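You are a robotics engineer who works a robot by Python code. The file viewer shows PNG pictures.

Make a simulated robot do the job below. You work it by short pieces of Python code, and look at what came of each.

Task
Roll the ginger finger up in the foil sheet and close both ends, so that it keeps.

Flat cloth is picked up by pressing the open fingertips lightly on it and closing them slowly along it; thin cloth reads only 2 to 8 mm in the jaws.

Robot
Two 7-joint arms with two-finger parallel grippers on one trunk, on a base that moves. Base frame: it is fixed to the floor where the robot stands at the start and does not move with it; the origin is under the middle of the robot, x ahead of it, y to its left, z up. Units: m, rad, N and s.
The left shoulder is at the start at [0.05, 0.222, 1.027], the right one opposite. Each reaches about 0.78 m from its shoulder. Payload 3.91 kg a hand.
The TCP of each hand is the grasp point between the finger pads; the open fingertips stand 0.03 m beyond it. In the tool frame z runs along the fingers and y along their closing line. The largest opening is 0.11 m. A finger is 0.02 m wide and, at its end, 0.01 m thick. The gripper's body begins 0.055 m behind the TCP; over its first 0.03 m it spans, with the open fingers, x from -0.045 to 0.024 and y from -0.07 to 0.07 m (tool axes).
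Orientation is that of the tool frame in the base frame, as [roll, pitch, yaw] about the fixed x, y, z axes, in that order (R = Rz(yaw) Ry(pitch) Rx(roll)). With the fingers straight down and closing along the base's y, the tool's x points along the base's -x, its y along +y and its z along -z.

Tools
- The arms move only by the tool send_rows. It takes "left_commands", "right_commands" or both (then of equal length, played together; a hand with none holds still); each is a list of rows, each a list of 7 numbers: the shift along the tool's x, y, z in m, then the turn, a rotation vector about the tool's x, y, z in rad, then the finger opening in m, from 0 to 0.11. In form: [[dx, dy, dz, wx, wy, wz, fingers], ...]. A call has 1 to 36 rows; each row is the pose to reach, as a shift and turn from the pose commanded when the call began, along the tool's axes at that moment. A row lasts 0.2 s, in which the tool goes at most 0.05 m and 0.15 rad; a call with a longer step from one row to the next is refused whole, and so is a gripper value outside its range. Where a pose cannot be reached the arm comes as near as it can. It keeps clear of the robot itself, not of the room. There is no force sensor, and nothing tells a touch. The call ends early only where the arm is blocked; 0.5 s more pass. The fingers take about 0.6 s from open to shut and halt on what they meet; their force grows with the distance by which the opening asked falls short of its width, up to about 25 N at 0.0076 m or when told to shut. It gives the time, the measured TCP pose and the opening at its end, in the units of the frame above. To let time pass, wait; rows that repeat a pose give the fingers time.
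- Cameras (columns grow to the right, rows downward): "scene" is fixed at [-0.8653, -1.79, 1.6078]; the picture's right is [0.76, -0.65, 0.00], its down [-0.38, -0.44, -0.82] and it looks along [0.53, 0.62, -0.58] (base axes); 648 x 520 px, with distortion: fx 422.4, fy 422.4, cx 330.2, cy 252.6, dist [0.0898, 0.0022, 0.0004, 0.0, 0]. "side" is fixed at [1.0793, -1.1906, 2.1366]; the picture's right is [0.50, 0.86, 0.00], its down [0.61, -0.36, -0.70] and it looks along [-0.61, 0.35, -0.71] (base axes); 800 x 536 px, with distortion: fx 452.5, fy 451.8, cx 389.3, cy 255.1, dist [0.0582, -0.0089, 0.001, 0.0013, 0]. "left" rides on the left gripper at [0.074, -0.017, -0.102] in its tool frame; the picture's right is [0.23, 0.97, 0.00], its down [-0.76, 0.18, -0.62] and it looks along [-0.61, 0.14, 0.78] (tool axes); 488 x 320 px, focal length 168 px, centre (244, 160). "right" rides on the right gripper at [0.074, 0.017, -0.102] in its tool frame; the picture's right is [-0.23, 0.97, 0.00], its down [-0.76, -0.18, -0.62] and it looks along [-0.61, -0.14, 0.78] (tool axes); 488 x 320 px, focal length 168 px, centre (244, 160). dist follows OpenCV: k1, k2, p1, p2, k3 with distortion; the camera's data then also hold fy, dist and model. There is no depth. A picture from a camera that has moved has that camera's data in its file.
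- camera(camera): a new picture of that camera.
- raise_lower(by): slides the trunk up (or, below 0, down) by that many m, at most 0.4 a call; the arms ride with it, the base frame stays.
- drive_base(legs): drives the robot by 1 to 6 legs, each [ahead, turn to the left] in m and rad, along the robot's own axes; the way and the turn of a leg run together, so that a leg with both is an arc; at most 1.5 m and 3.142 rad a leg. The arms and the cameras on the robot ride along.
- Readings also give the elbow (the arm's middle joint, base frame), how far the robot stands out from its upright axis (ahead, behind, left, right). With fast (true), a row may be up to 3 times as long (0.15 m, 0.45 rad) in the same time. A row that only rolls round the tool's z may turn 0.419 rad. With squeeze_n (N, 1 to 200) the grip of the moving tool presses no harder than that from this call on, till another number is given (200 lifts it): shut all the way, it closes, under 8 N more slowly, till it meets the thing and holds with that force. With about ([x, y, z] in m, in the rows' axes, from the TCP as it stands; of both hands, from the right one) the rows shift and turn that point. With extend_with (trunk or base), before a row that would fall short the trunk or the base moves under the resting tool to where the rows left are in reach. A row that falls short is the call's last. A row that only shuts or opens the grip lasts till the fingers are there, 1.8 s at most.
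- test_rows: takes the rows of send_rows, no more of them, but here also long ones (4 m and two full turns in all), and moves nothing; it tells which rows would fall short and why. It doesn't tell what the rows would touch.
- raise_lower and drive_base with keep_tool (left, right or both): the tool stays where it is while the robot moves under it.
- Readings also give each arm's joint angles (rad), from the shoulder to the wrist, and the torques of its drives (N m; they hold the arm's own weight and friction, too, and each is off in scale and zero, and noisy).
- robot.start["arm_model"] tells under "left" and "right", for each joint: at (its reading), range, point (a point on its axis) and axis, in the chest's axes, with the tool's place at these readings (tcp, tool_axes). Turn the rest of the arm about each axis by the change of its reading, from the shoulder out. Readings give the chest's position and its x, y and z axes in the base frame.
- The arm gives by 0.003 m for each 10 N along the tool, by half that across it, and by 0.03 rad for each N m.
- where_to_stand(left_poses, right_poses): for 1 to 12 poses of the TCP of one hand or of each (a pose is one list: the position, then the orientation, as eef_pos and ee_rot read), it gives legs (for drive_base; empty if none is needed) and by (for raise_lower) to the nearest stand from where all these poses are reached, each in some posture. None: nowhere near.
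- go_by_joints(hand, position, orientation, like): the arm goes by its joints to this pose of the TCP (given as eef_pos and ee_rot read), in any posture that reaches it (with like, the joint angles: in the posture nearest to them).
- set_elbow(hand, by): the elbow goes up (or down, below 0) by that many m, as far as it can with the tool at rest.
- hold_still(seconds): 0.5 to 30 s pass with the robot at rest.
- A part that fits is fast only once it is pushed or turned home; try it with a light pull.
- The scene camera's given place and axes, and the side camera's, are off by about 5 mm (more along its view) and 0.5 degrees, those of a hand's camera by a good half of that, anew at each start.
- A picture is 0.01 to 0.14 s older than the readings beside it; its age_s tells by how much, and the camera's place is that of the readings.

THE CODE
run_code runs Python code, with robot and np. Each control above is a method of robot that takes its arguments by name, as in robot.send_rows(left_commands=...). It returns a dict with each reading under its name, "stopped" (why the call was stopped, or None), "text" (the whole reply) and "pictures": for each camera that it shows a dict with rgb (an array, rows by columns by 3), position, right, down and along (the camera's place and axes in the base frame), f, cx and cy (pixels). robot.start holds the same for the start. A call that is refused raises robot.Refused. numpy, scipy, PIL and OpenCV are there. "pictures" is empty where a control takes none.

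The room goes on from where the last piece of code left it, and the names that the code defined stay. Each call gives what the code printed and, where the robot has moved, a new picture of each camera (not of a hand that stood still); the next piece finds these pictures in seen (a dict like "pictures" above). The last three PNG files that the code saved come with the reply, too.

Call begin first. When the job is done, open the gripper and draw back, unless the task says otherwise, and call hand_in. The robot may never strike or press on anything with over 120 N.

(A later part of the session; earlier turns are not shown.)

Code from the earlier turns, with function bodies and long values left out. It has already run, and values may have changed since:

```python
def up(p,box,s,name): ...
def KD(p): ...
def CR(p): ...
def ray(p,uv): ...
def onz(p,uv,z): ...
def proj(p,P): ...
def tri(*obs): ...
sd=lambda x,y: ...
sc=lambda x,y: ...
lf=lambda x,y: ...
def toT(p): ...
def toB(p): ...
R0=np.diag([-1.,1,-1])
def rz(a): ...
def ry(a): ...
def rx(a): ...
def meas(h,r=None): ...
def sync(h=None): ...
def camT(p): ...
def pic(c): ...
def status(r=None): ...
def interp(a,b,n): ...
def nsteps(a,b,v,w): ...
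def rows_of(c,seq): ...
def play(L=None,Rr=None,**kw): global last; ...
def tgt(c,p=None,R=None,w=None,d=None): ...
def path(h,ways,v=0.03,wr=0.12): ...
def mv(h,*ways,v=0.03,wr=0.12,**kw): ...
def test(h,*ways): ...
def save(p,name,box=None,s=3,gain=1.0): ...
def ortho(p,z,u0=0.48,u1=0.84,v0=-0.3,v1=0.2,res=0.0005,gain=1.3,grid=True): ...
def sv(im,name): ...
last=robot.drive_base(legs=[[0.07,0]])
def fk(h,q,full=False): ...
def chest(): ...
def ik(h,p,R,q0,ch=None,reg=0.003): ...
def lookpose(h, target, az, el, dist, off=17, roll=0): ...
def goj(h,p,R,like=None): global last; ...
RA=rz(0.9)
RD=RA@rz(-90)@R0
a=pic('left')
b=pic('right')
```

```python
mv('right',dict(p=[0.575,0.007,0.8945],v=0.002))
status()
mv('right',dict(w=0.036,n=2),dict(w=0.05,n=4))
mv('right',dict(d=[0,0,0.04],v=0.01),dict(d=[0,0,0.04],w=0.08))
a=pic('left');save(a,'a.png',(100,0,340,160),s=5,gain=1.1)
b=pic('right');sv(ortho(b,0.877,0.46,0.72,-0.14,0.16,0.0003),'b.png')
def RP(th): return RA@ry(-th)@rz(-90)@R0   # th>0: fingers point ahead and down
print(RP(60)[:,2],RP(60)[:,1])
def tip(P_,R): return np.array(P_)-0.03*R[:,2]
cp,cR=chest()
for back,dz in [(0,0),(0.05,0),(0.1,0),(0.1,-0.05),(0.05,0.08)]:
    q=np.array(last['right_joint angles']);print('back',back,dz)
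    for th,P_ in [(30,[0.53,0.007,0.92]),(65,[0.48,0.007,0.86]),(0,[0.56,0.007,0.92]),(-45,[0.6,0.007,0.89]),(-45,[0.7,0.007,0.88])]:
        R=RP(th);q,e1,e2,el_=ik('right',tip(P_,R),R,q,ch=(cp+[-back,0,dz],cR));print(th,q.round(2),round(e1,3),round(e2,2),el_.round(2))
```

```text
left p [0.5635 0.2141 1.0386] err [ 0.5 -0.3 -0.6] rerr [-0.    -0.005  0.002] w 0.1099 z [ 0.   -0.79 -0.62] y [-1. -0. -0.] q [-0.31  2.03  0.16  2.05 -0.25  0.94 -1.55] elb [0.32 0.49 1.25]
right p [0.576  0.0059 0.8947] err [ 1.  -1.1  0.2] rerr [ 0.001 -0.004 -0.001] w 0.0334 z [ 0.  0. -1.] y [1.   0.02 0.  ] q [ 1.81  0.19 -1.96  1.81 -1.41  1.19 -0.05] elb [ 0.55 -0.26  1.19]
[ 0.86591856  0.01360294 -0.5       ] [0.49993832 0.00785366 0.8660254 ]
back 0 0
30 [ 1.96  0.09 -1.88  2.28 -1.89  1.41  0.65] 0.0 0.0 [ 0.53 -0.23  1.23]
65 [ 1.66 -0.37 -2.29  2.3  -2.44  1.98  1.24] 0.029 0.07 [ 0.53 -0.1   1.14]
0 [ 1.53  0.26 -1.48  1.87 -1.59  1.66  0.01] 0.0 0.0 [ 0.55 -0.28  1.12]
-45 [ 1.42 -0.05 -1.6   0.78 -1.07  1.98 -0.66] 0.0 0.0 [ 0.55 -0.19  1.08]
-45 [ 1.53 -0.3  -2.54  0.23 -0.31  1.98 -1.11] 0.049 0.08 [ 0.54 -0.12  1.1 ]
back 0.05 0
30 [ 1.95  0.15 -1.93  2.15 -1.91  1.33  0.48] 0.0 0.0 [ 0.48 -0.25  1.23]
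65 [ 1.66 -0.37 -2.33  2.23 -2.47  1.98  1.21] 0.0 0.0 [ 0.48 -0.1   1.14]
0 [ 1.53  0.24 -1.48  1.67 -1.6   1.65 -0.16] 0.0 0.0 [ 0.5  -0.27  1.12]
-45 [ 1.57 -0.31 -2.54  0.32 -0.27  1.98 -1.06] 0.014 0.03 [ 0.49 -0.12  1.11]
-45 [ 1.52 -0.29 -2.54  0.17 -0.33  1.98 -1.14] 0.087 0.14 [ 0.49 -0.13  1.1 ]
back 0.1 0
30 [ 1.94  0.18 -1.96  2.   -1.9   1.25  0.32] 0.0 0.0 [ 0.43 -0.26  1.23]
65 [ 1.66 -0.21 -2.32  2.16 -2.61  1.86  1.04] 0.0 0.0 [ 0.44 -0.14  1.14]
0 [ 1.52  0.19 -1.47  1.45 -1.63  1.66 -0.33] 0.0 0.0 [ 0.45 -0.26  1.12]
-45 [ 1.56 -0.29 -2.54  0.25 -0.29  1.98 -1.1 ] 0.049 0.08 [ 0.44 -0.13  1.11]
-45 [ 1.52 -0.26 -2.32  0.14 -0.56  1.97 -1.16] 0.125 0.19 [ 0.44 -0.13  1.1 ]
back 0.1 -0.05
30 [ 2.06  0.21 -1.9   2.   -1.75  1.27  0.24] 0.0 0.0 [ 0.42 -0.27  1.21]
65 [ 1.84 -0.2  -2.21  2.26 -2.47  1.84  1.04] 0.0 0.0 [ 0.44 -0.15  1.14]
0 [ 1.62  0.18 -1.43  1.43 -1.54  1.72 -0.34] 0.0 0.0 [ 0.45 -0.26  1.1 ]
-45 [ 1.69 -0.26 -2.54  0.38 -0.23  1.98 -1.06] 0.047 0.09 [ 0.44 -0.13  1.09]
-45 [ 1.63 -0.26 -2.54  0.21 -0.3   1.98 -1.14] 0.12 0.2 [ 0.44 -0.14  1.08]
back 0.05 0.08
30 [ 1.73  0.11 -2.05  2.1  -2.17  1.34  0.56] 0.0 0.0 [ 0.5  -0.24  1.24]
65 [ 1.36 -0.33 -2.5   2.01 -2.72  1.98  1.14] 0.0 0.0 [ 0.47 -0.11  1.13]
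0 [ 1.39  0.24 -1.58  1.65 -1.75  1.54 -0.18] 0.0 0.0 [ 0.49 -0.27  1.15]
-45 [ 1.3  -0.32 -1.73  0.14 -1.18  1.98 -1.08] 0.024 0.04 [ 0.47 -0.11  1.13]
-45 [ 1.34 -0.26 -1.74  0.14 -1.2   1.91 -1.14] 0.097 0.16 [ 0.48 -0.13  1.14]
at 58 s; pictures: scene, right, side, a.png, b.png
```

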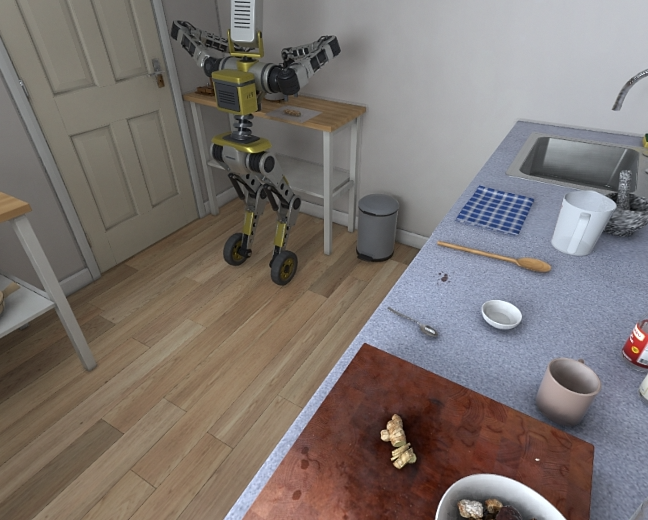

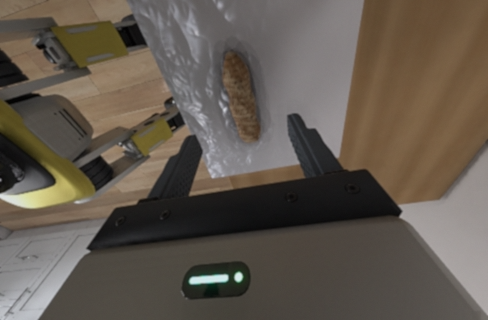

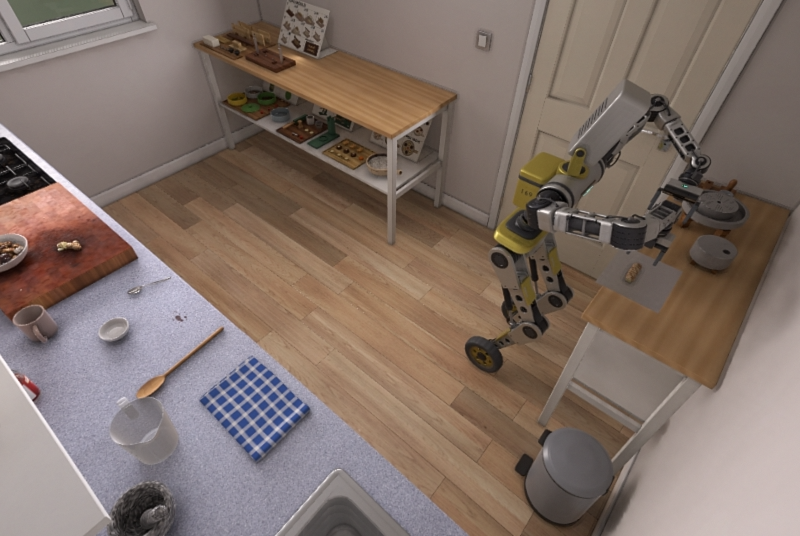

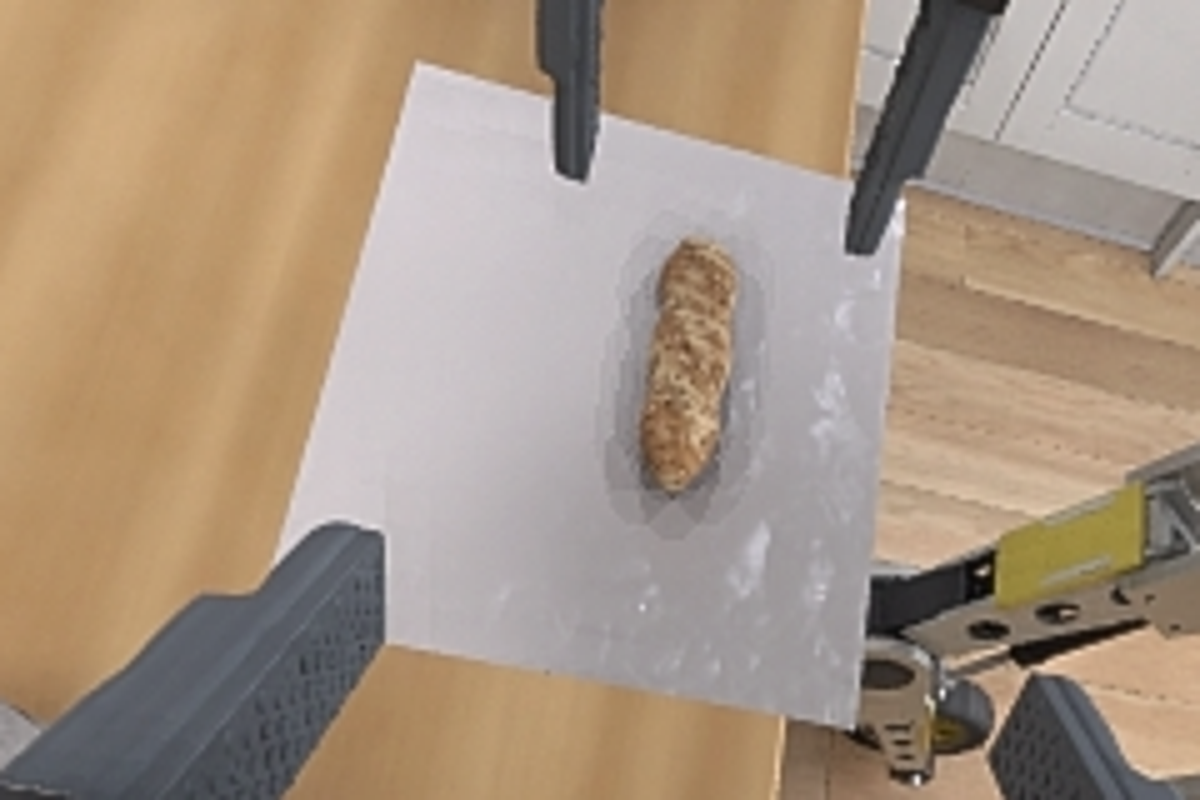

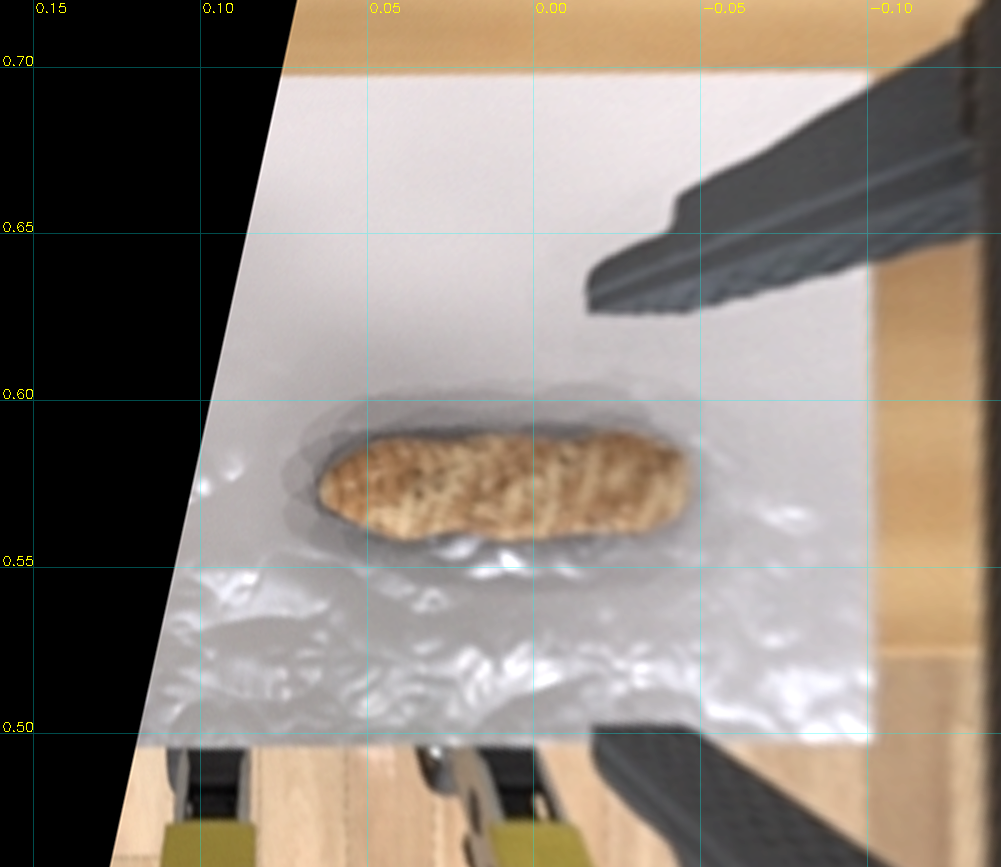

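```python
mv('right',dict(d=[0,0,0.02],w=0.03))
last=robot.drive_base(legs=[[-0.07,0]]); sync(); print(last['robot x, y, heading'],last['stopped'],chest()[0])
def T_(P_,th,**k):
    R=RP(th); return dict(p=tip(P_,R),R=R,**k)
test('right',T_([0.47,0.008,0.93],35),T_([0.465,0.008,0.875],62),T_([0.505,0.008,0.86],62))
```

```text
[0.1299, 0.0406, 0.309] None [1.37367523e-01 9.07591046e-04 1.12640000e+00]
every row is in reach
at 61 s; pictures: scene, right, left, side
```

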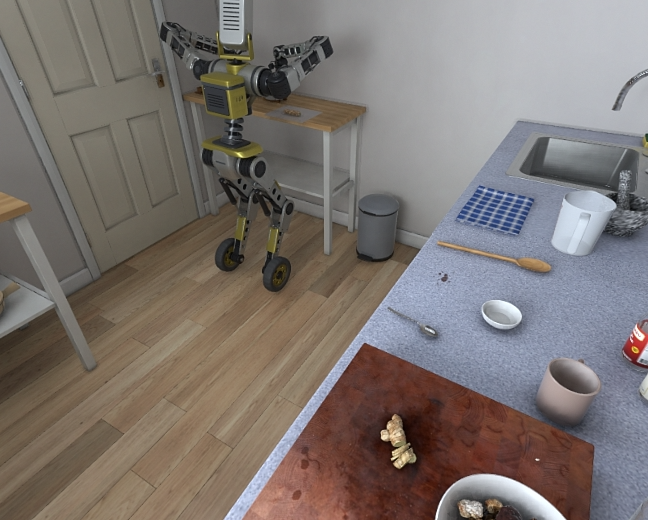

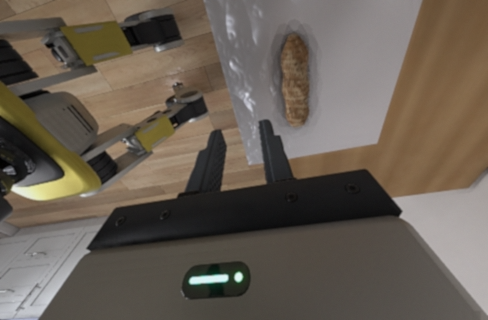

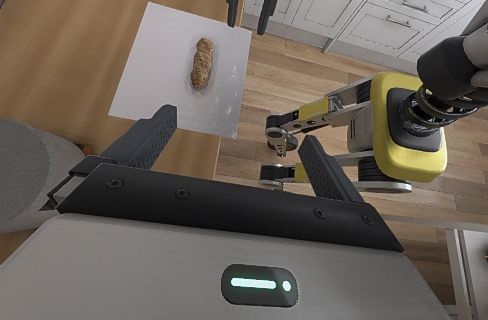

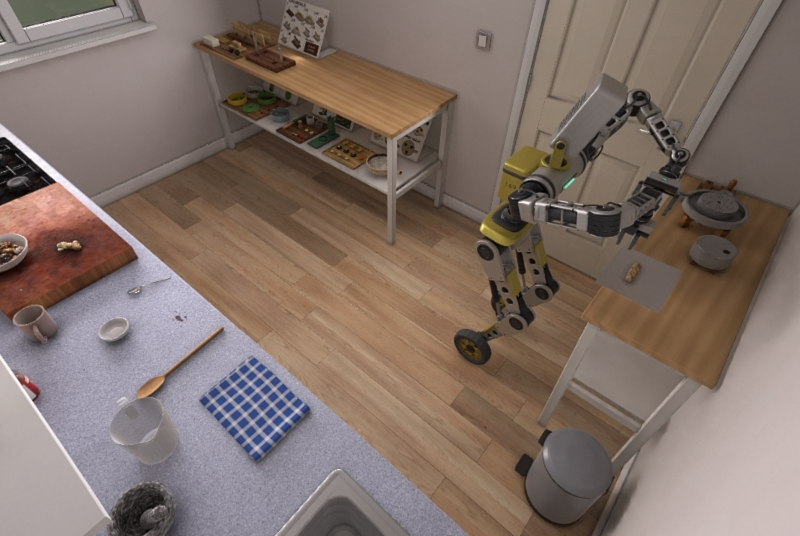

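```python
mv('right',T_([0.47,0.008,0.93],35),T_([0.462,0.008,0.862],62,v=0.015))
p,R=lookpose('left',[0.51,0.01,0.88],-82,30,.33);print(p,p-0.19*R[:,2])
test('left',dict(p=p,R=R))
mv('left',dict(p=p,R=R),v=0.02)
status()
a=pic('left');save(a,'a.png',(100,0,360,170),s=4.5,gain=1.1)
b=pic('right');save(b,'b.png',(100,0,400,200),s=4,gain=1.1)
```

```text
[0.46490648 0.20870701 0.94995161] [0.43914132 0.39203565 0.99269231]
every row is in reach
left p [0.4677 0.2108 0.9494] err [ 2.8  2.1 -0.6] rerr [-0.001 -0.002  0.007] w 0.1099 z [ 0.14 -0.96 -0.22] y [-0.99 -0.15 -0.  ] q [-0.8   1.67  0.24  2.06 -0.02  0.81 -2.08] elb [0.22 0.52 1.14]
right p [0.4358 0.0063 0.8802] err [ 0.3 -1.3  4.1] rerr [-0.005  0.031 -0.002] w 0.0298 z [ 0.87  0.01 -0.5 ] y [0.5  0.01 0.87] q [ 1.76 -0.37 -2.29  2.25 -2.38  1.84  1.22] elb [ 0.46 -0.1   1.17]
at 66 s; pictures: scene, right, left, side, a.png, b.png
```

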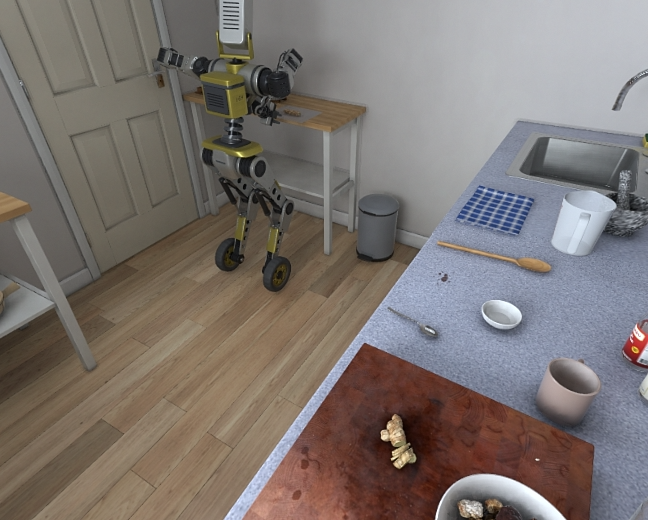

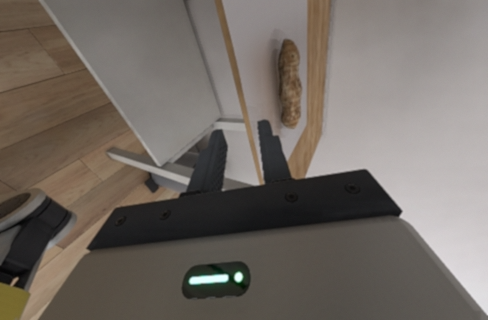

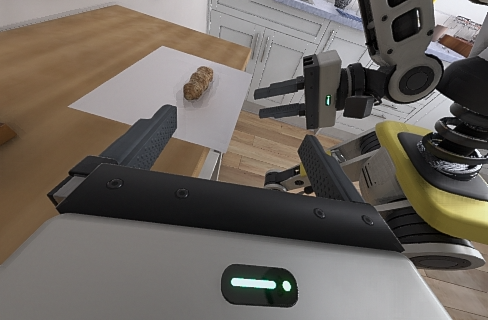

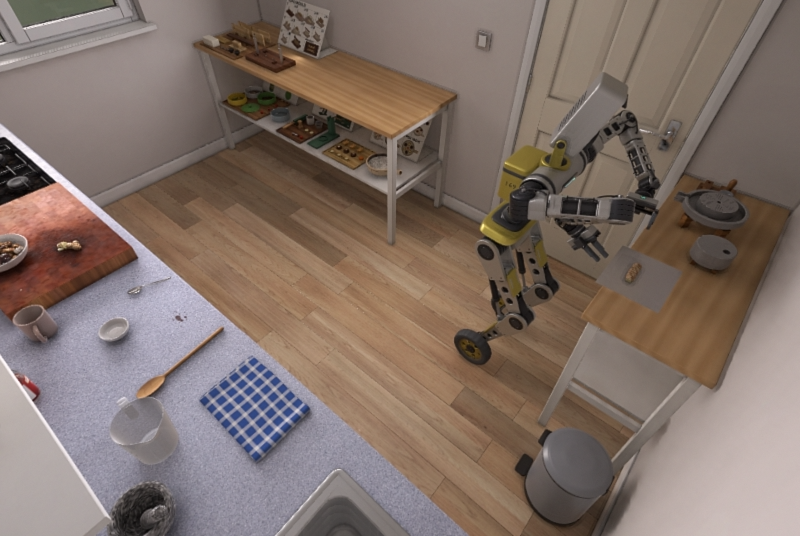

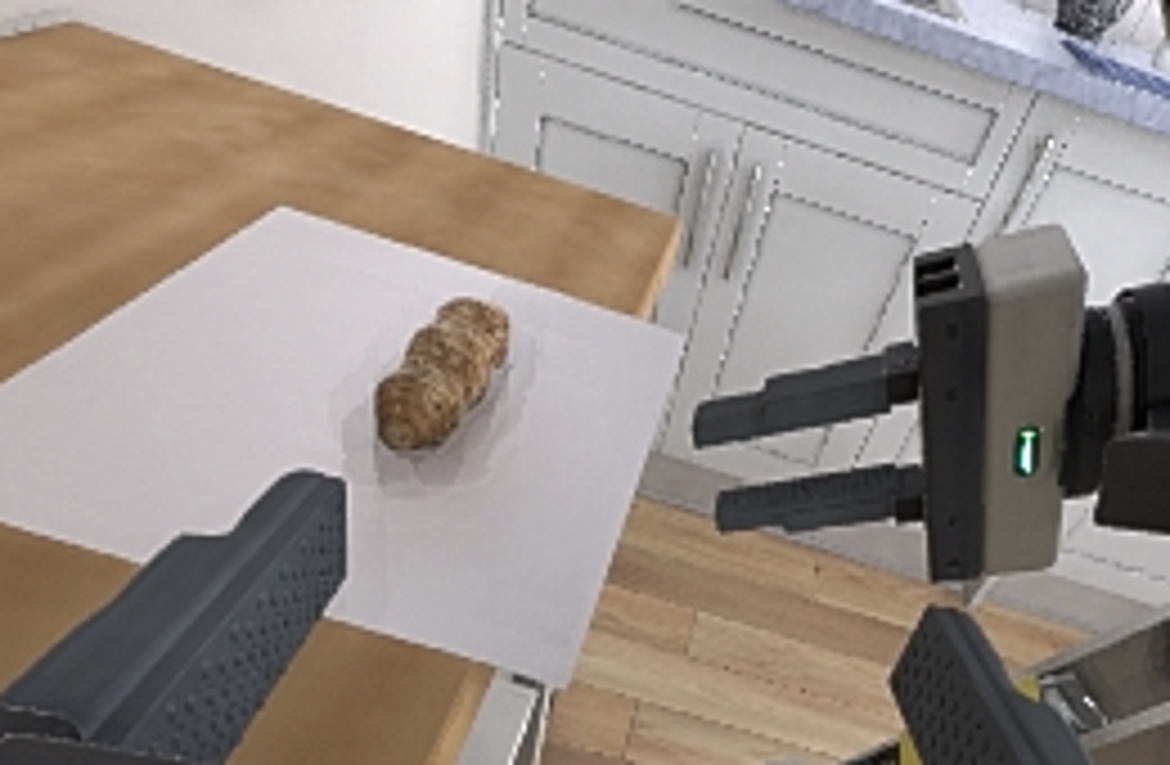

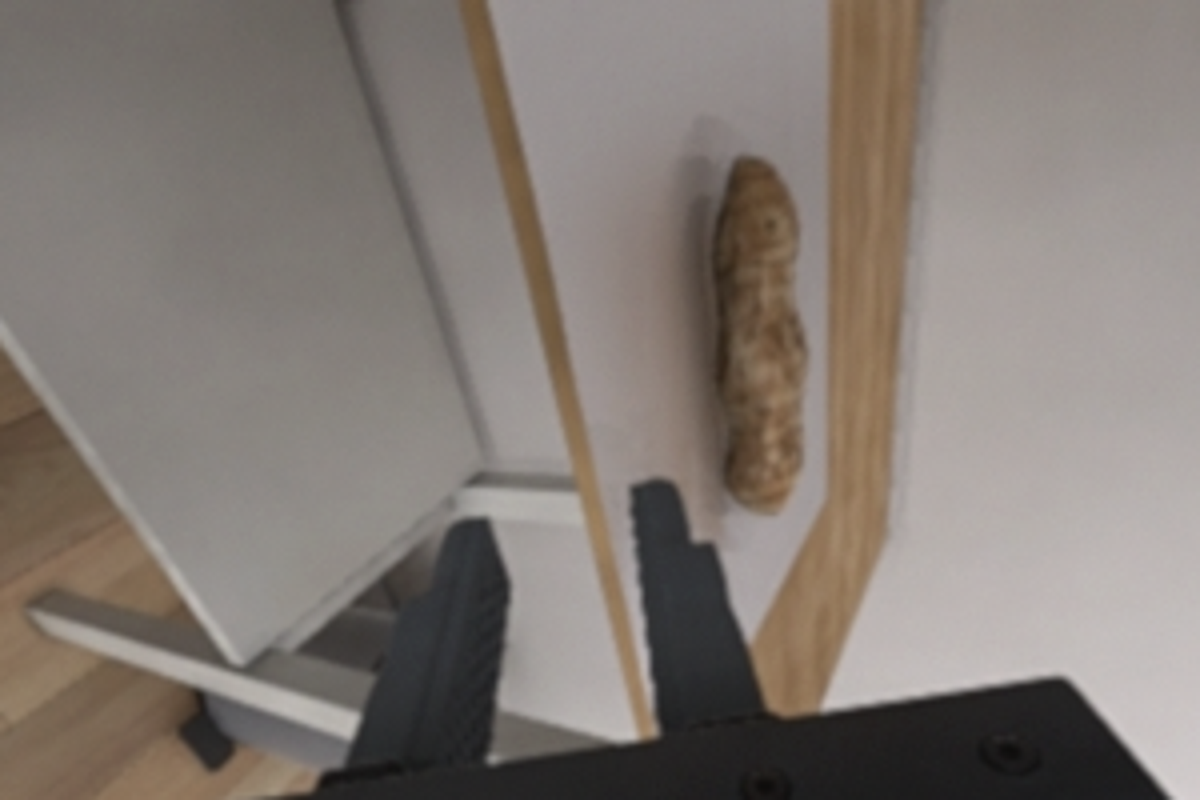

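```python
def onu(p,uv,u):
    o,d=ray(p,uv); return o+d*(u-o[0])/d[0]
def onv(p,uv,v):
    o,d=ray(p,uv); return o+d*(v-o[1])/d[1]
for px in [(487,5),(550,280),(595,490)]: print(onu(b,(100+px[0]/4-.4,px[1]/4-.4),0.490).round(4))
for px in [(685,337),(565,688)]: print(onz(a,(100+px[0]/4.5-.4,px[1]/4.5-.4),0.859).round(4))
def tipnow(h='right'):
    p,R=meas(h); return (p+0.03*R[:,2]).round(4)
mv('right',T_([0.485,0.008,0.859],60,v=0.008),T_([0.506,0.008,0.859],60,v=0.005))
status();print(tipnow())
a=pic('left');save(a,'a.png',(100,0,360,170),s=4.5,gain=1.1)
b=pic('right');save(b,'b.png',(100,0,400,200),s=4,gain=1.1)
```

```text
[0.49   0.0997 0.8547]
[0.49   0.0551 0.8551]
[0.49   0.0049 0.8547]
[ 0.4968 -0.13    0.859 ]
[0.4919 0.1366 0.859 ]
left p [0.467  0.2106 0.9491] err [ 2.1  1.9 -0.9] rerr [-0.    -0.001  0.005] w 0.1099 z [ 0.14 -0.96 -0.22] y [-0.99 -0.14 -0.  ] q [-0.8   1.67  0.24  2.06 -0.03  0.81 -2.08] elb [0.22 0.52 1.14]
right p [0.4805 0.0088 0.8764] err [0.5 1.2 2.4] rerr [-0.     0.03  -0.003] w 0.0298 z [ 0.85  0.01 -0.53] y [0.53 0.01 0.85] q [ 1.82 -0.27 -2.32  2.19 -2.44  1.67  1.12] elb [ 0.46 -0.13  1.19]
[0.5061 0.0091 0.8606]
at 68 s; pictures: scene, right, side, a.png, b.png
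```

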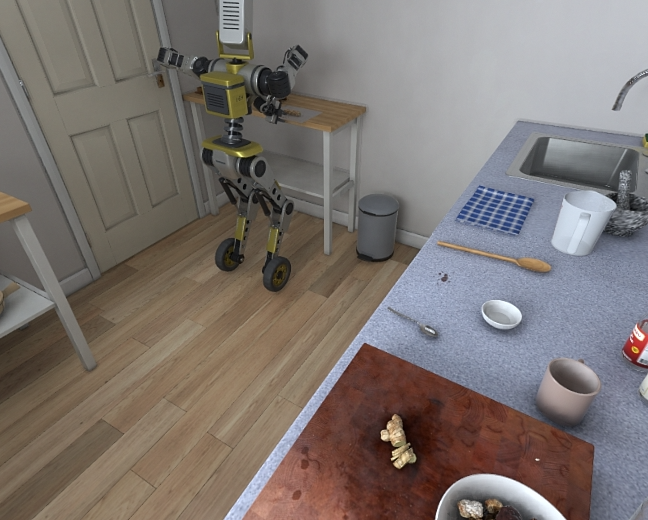

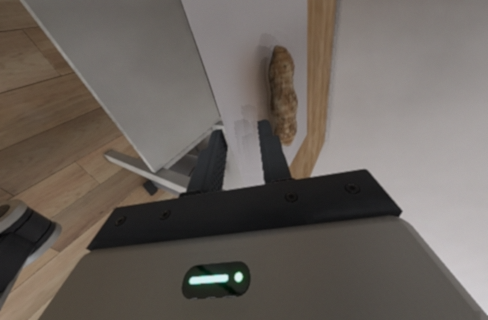

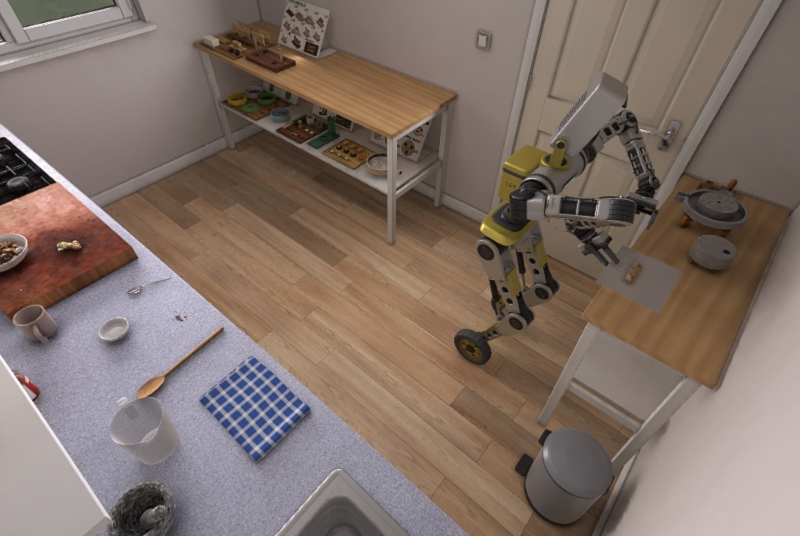

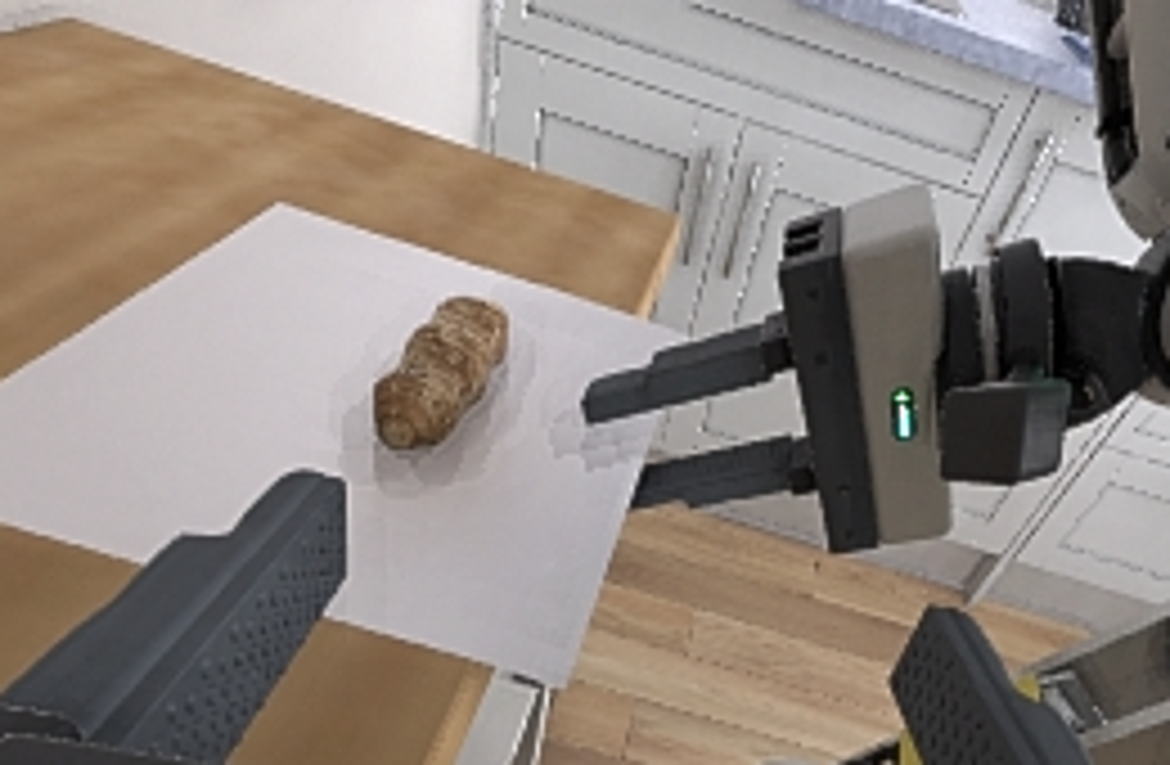

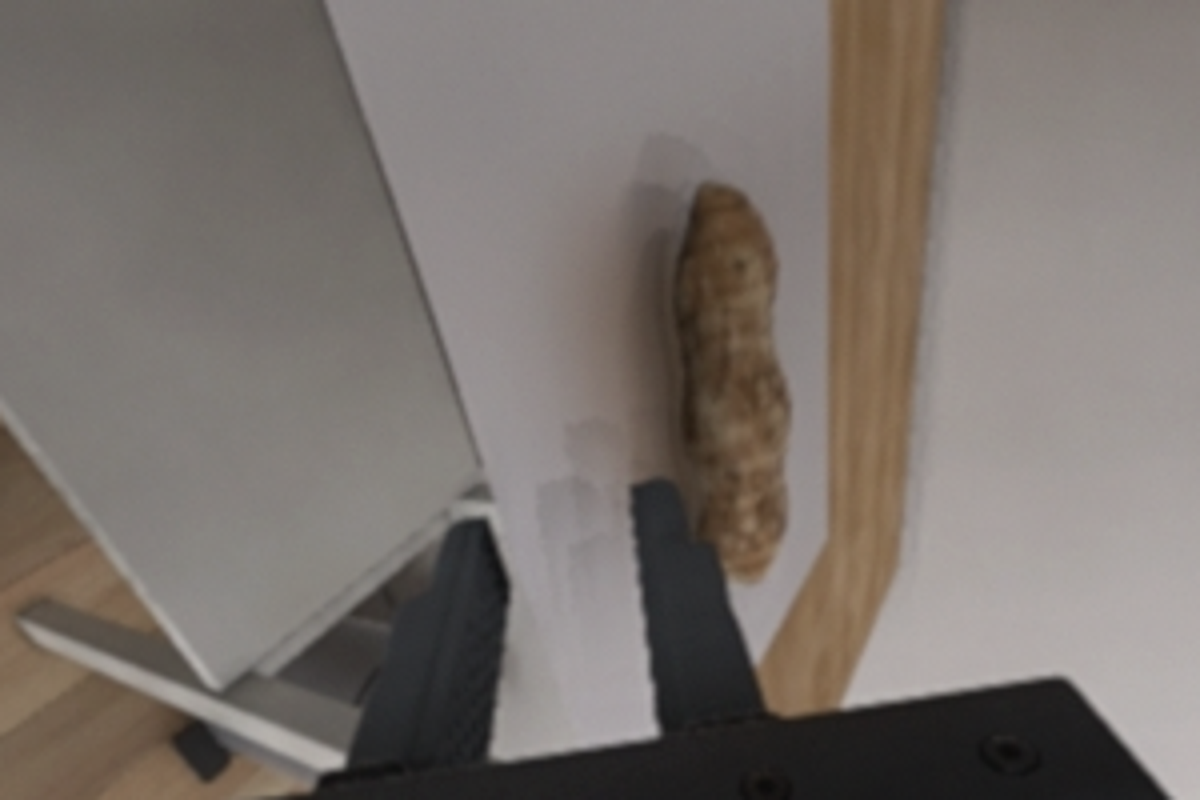

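```python
sync('right')
mv('right',T_([0.507,0.008,0.861],58))
mv('right',dict(w=0.012,n=5),dict(w=0.0,n=6),dict(n=2),squeeze_n=8)
status();print(tipnow())
a=pic('left');save(a,'a.png',(100,0,360,170),s=4.5,gain=1.1)
GC=np.array([0.574,0.878]);RG=0.0175;LF=0.067
def invol(phi,LF=LF,GC=GC):
    f=np.radians(phi);T=GC+RG*np.array([-np.sin(f),-np.cos(f)]);t=T+(LF-RG*f)*np.array([-np.cos(f),np.sin(f)])
    return [t[0],0.008,t[1]]
mv('right',T_(invol(10),56),T_(invol(20),52),v=0.004)
status();print(tipnow())
a=pic('left');save(a,'b.png',(100,0,360,170),s=4.5,gain=1.1)
```

```text
left p [0.4671 0.2107 0.9491] err [ 2.2  2.  -0.9] rerr [ 0.    -0.001  0.007] w 0.1099 z [ 0.14 -0.96 -0.22] y [-0.99 -0.15 -0.  ] q [-0.8   1.67  0.24  2.06 -0.03  0.81 -2.08] elb [0.22 0.52 1.14]
right p [0.4805 0.0054 0.8779] err [-1.1 -2.2  1. ] rerr [-0.006  0.001  0.007] w 0.0014 z [ 0.85  0.02 -0.53] y [0.53 0.02 0.85] q [ 1.82 -0.26 -2.32  2.2  -2.44  1.66  1.11] elb [ 0.46 -0.13  1.19]
[0.5059 0.0059 0.862 ]
left p [0.467  0.2107 0.9491] err [ 2.1  2.  -0.9] rerr [-0.    -0.001  0.005] w 0.1099 z [ 0.14 -0.96 -0.22] y [-0.99 -0.14 -0.  ] q [-0.8   1.67  0.24  2.06 -0.03  0.81 -2.08] elb [0.22 0.52 1.14]
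right p [0.4875 0.0066 0.901 ] err [ 0.4 -1.   0.1] rerr [-0.003  0.002  0.007] w 0.0014 z [ 0.79  0.02 -0.62] y [0.62 0.02 0.79] q [ 1.91 -0.15 -2.21  2.23 -2.34  1.54  0.99] elb [ 0.46 -0.16  1.22]
[0.5111 0.0071 0.8825]
at 74 s; pictures: scene, right, side, a.png, b.png
```

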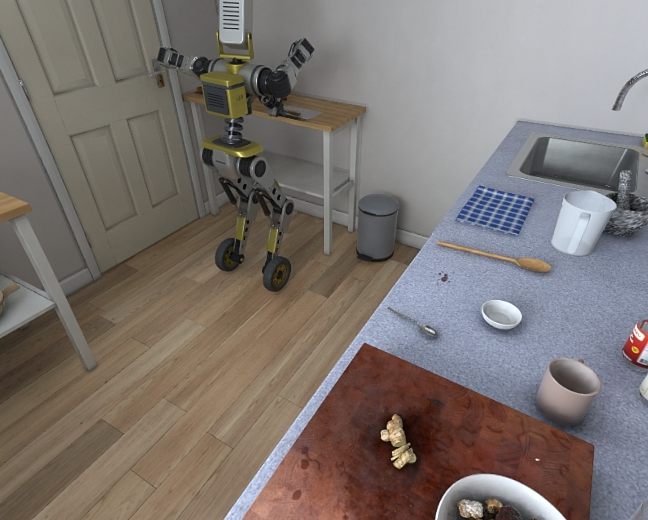

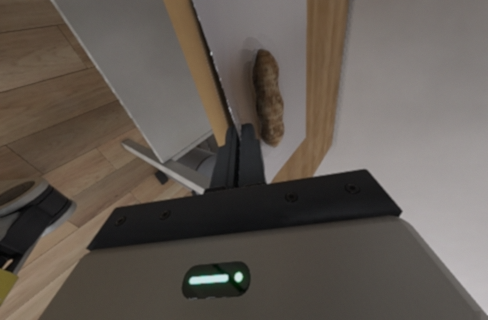

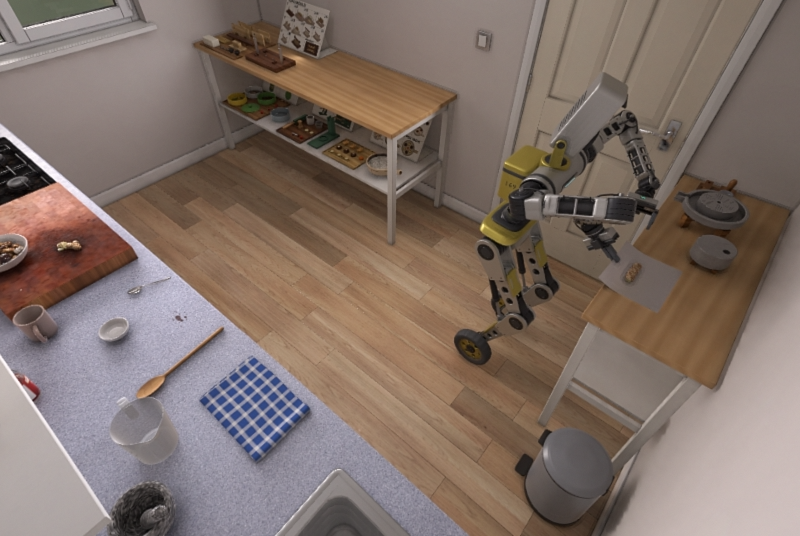

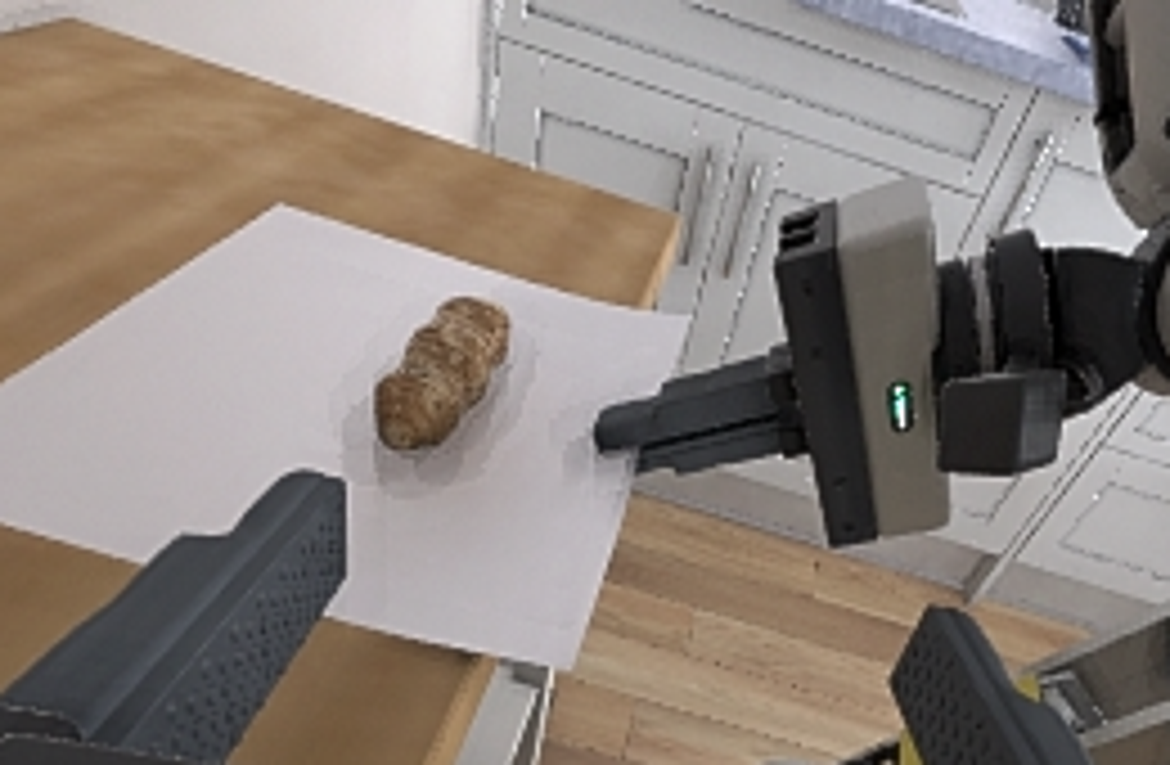

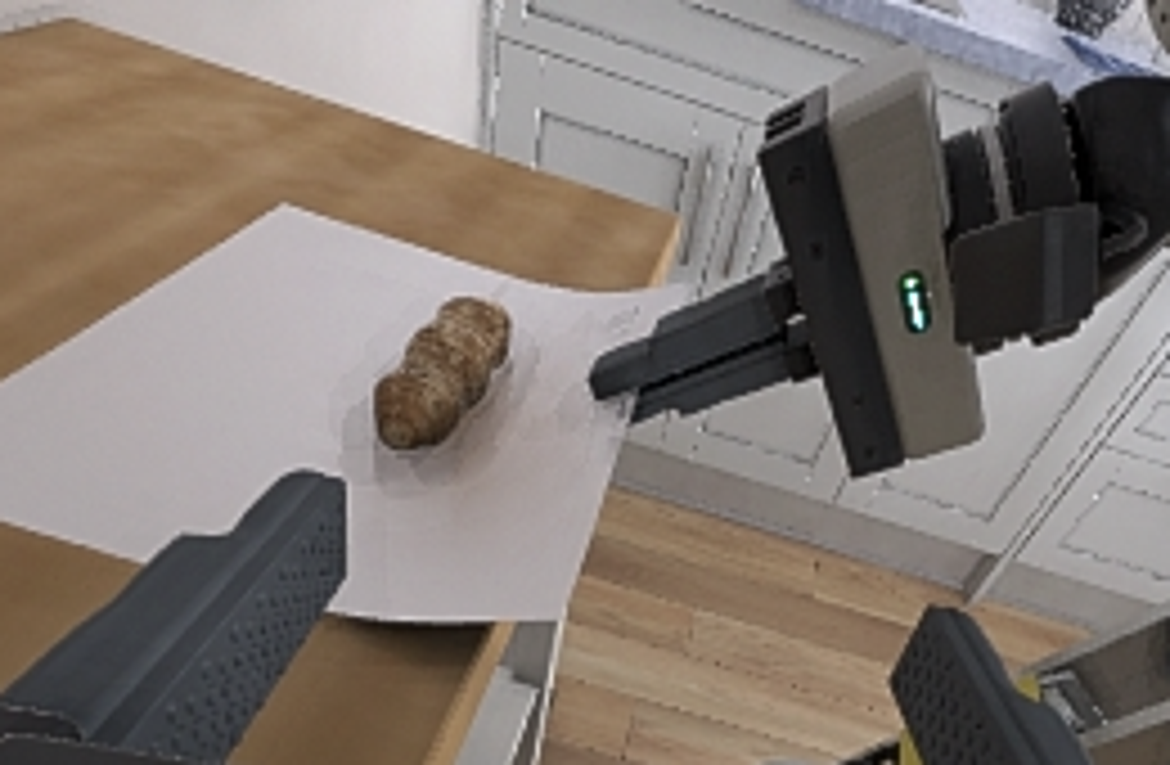

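```python
W=[T_(invol(f),t) for f,t in [(30,47),(40,42),(50,36),(60,30),(70,23),(80,16),(90,8)]]
mv('right',*W,v=0.004,wr=0.05)
status();print(tipnow())
a=pic('left');save(a,'b.png',(100,0,360,170),s=4.5,gain=1.1)
```

```text
left p [0.467  0.2106 0.9491] err [ 2.1  1.9 -0.9] rerr [ 0.    -0.001  0.007] w 0.1099 z [ 0.14 -0.96 -0.22] y [-0.99 -0.15 -0.  ] q [-0.8   1.67  0.24  2.06 -0.03  0.81 -2.08] elb [0.22 0.52 1.14]
right p [0.552  0.0075 0.9469] err [-0.4 -0.5 -0.3] rerr [-0.     0.005  0.004] w 0.0015 z [ 0.13  0.   -0.99] y [0.99 0.02 0.13] q [ 1.9   0.2  -1.91  1.74 -1.43  1.24 -0.11] elb [ 0.47 -0.27  1.22]
[0.556  0.0075 0.9172]
at 79 s; pictures: scene, right, side, b.png
```

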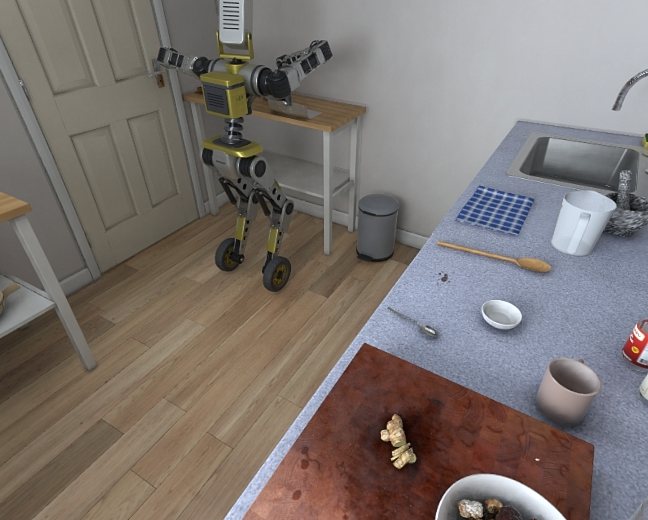

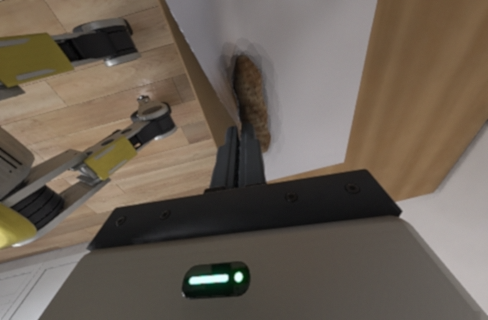

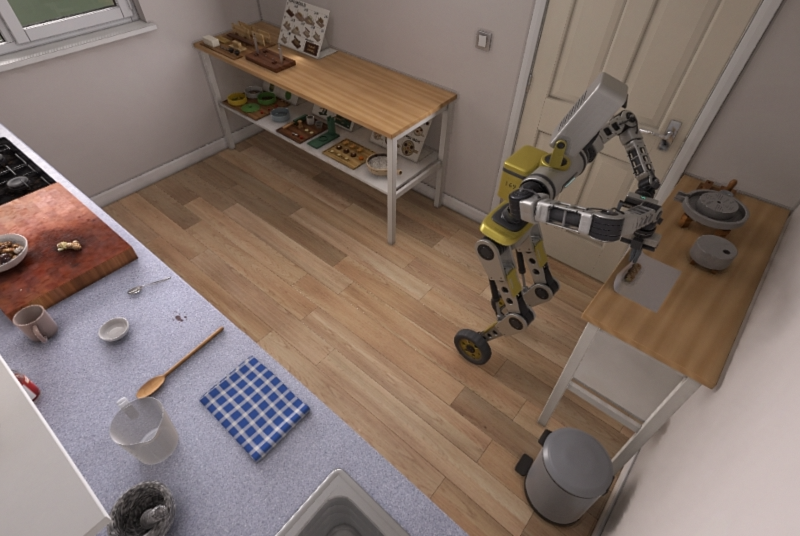

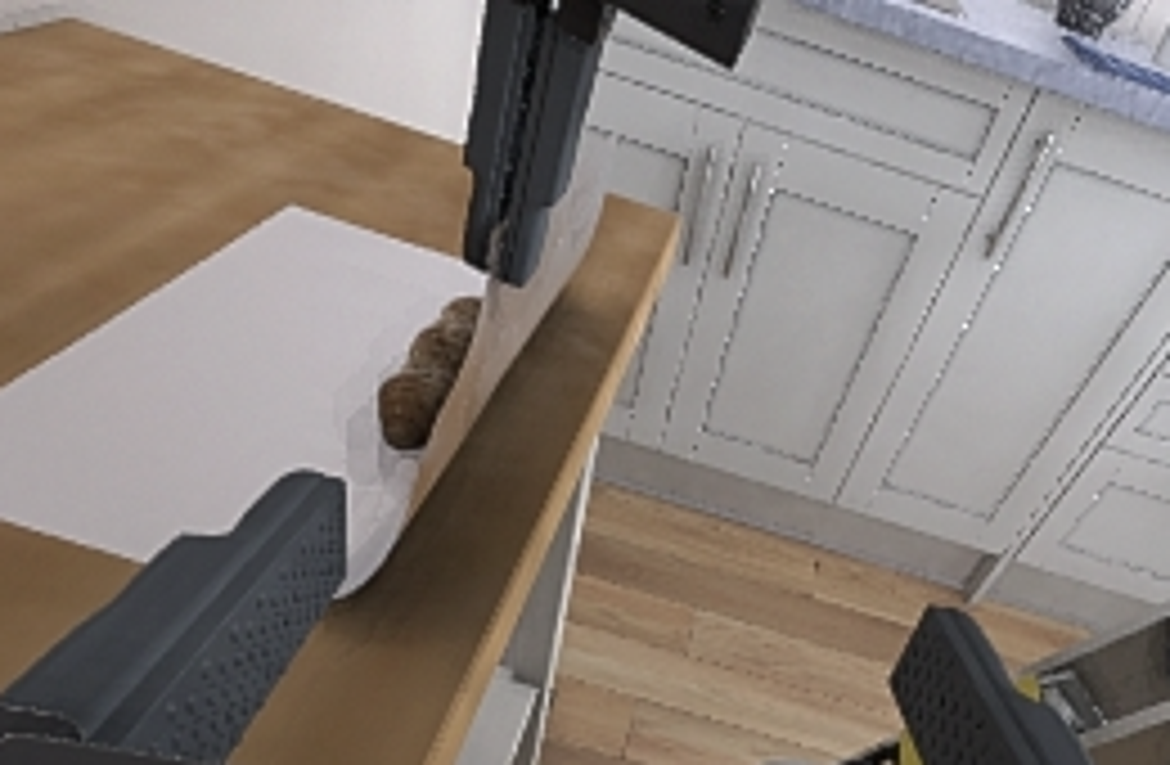

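```python
sync('left')
p,R=lookpose('left',[0.585,0.02,0.88],-90,40,.32);print(p,p-0.19*R[:,2])
mv('left',dict(d=[0,0,0.04]),dict(p=p,R=R),v=0.02)
status()
last=robot.drive_base(legs=[[0.11,0]],keep_tool='both'); print(last['robot x, y, heading'],last['stopped'],chest()[0])
status();print(tipnow())
a=pic('left');save(a,'b.png',(100,0,360,170),s=4.5,gain=1.1)
```

```text
[0.568      0.20015683 0.9777201 ] [0.568      0.37505275 1.05195902]
left p [0.5678 0.197  0.9796] err [-0.2 -3.2  1.9] rerr [-0.002 -0.001 -0.006] w 0.1099 z [-0.   -0.92 -0.39] y [-1.    0.01 -0.  ] q [-0.99  2.15  0.51  1.7   0.16  0.98 -2.02] elb [0.34 0.47 1.21]
right p [0.5516 0.0079 0.9474] err [-0.8 -0.   0.2] rerr [-0.002 -0.     0.007] w 0.0014 z [ 0.14  0.   -0.99] y [0.99 0.02 0.14] q [ 1.92  0.2  -1.93  1.74 -1.41  1.23 -0.12] elb [ 0.46 -0.26  1.22]
[0.2355, 0.0759, 0.31] None [2.46667201e-01 4.38189040e-04 1.12770000e+00]
left p [0.5667 0.1969 0.9787] err [-1.3 -3.2  1. ] rerr [-0.002 -0.002 -0.004] w 0.1099 z [-0.   -0.92 -0.39] y [-1.  0. -0.] q [-0.49  1.83  0.07  2.13 -0.14  0.84 -1.88] elb [0.35 0.51 1.19]
right p [0.5497 0.0072 0.9481] err [-2.6 -0.7  0.9] rerr [-0.002 -0.     0.005] w 0.0014 z [ 0.14  0.   -0.99] y [0.99 0.02 0.14] q [ 1.99  0.18 -1.88  2.11 -1.46  1.21  0.27] elb [ 0.57 -0.26  1.24]
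[0.5539 0.0073 0.9184]
at 84 s; pictures: scene, left, side, b.png
```

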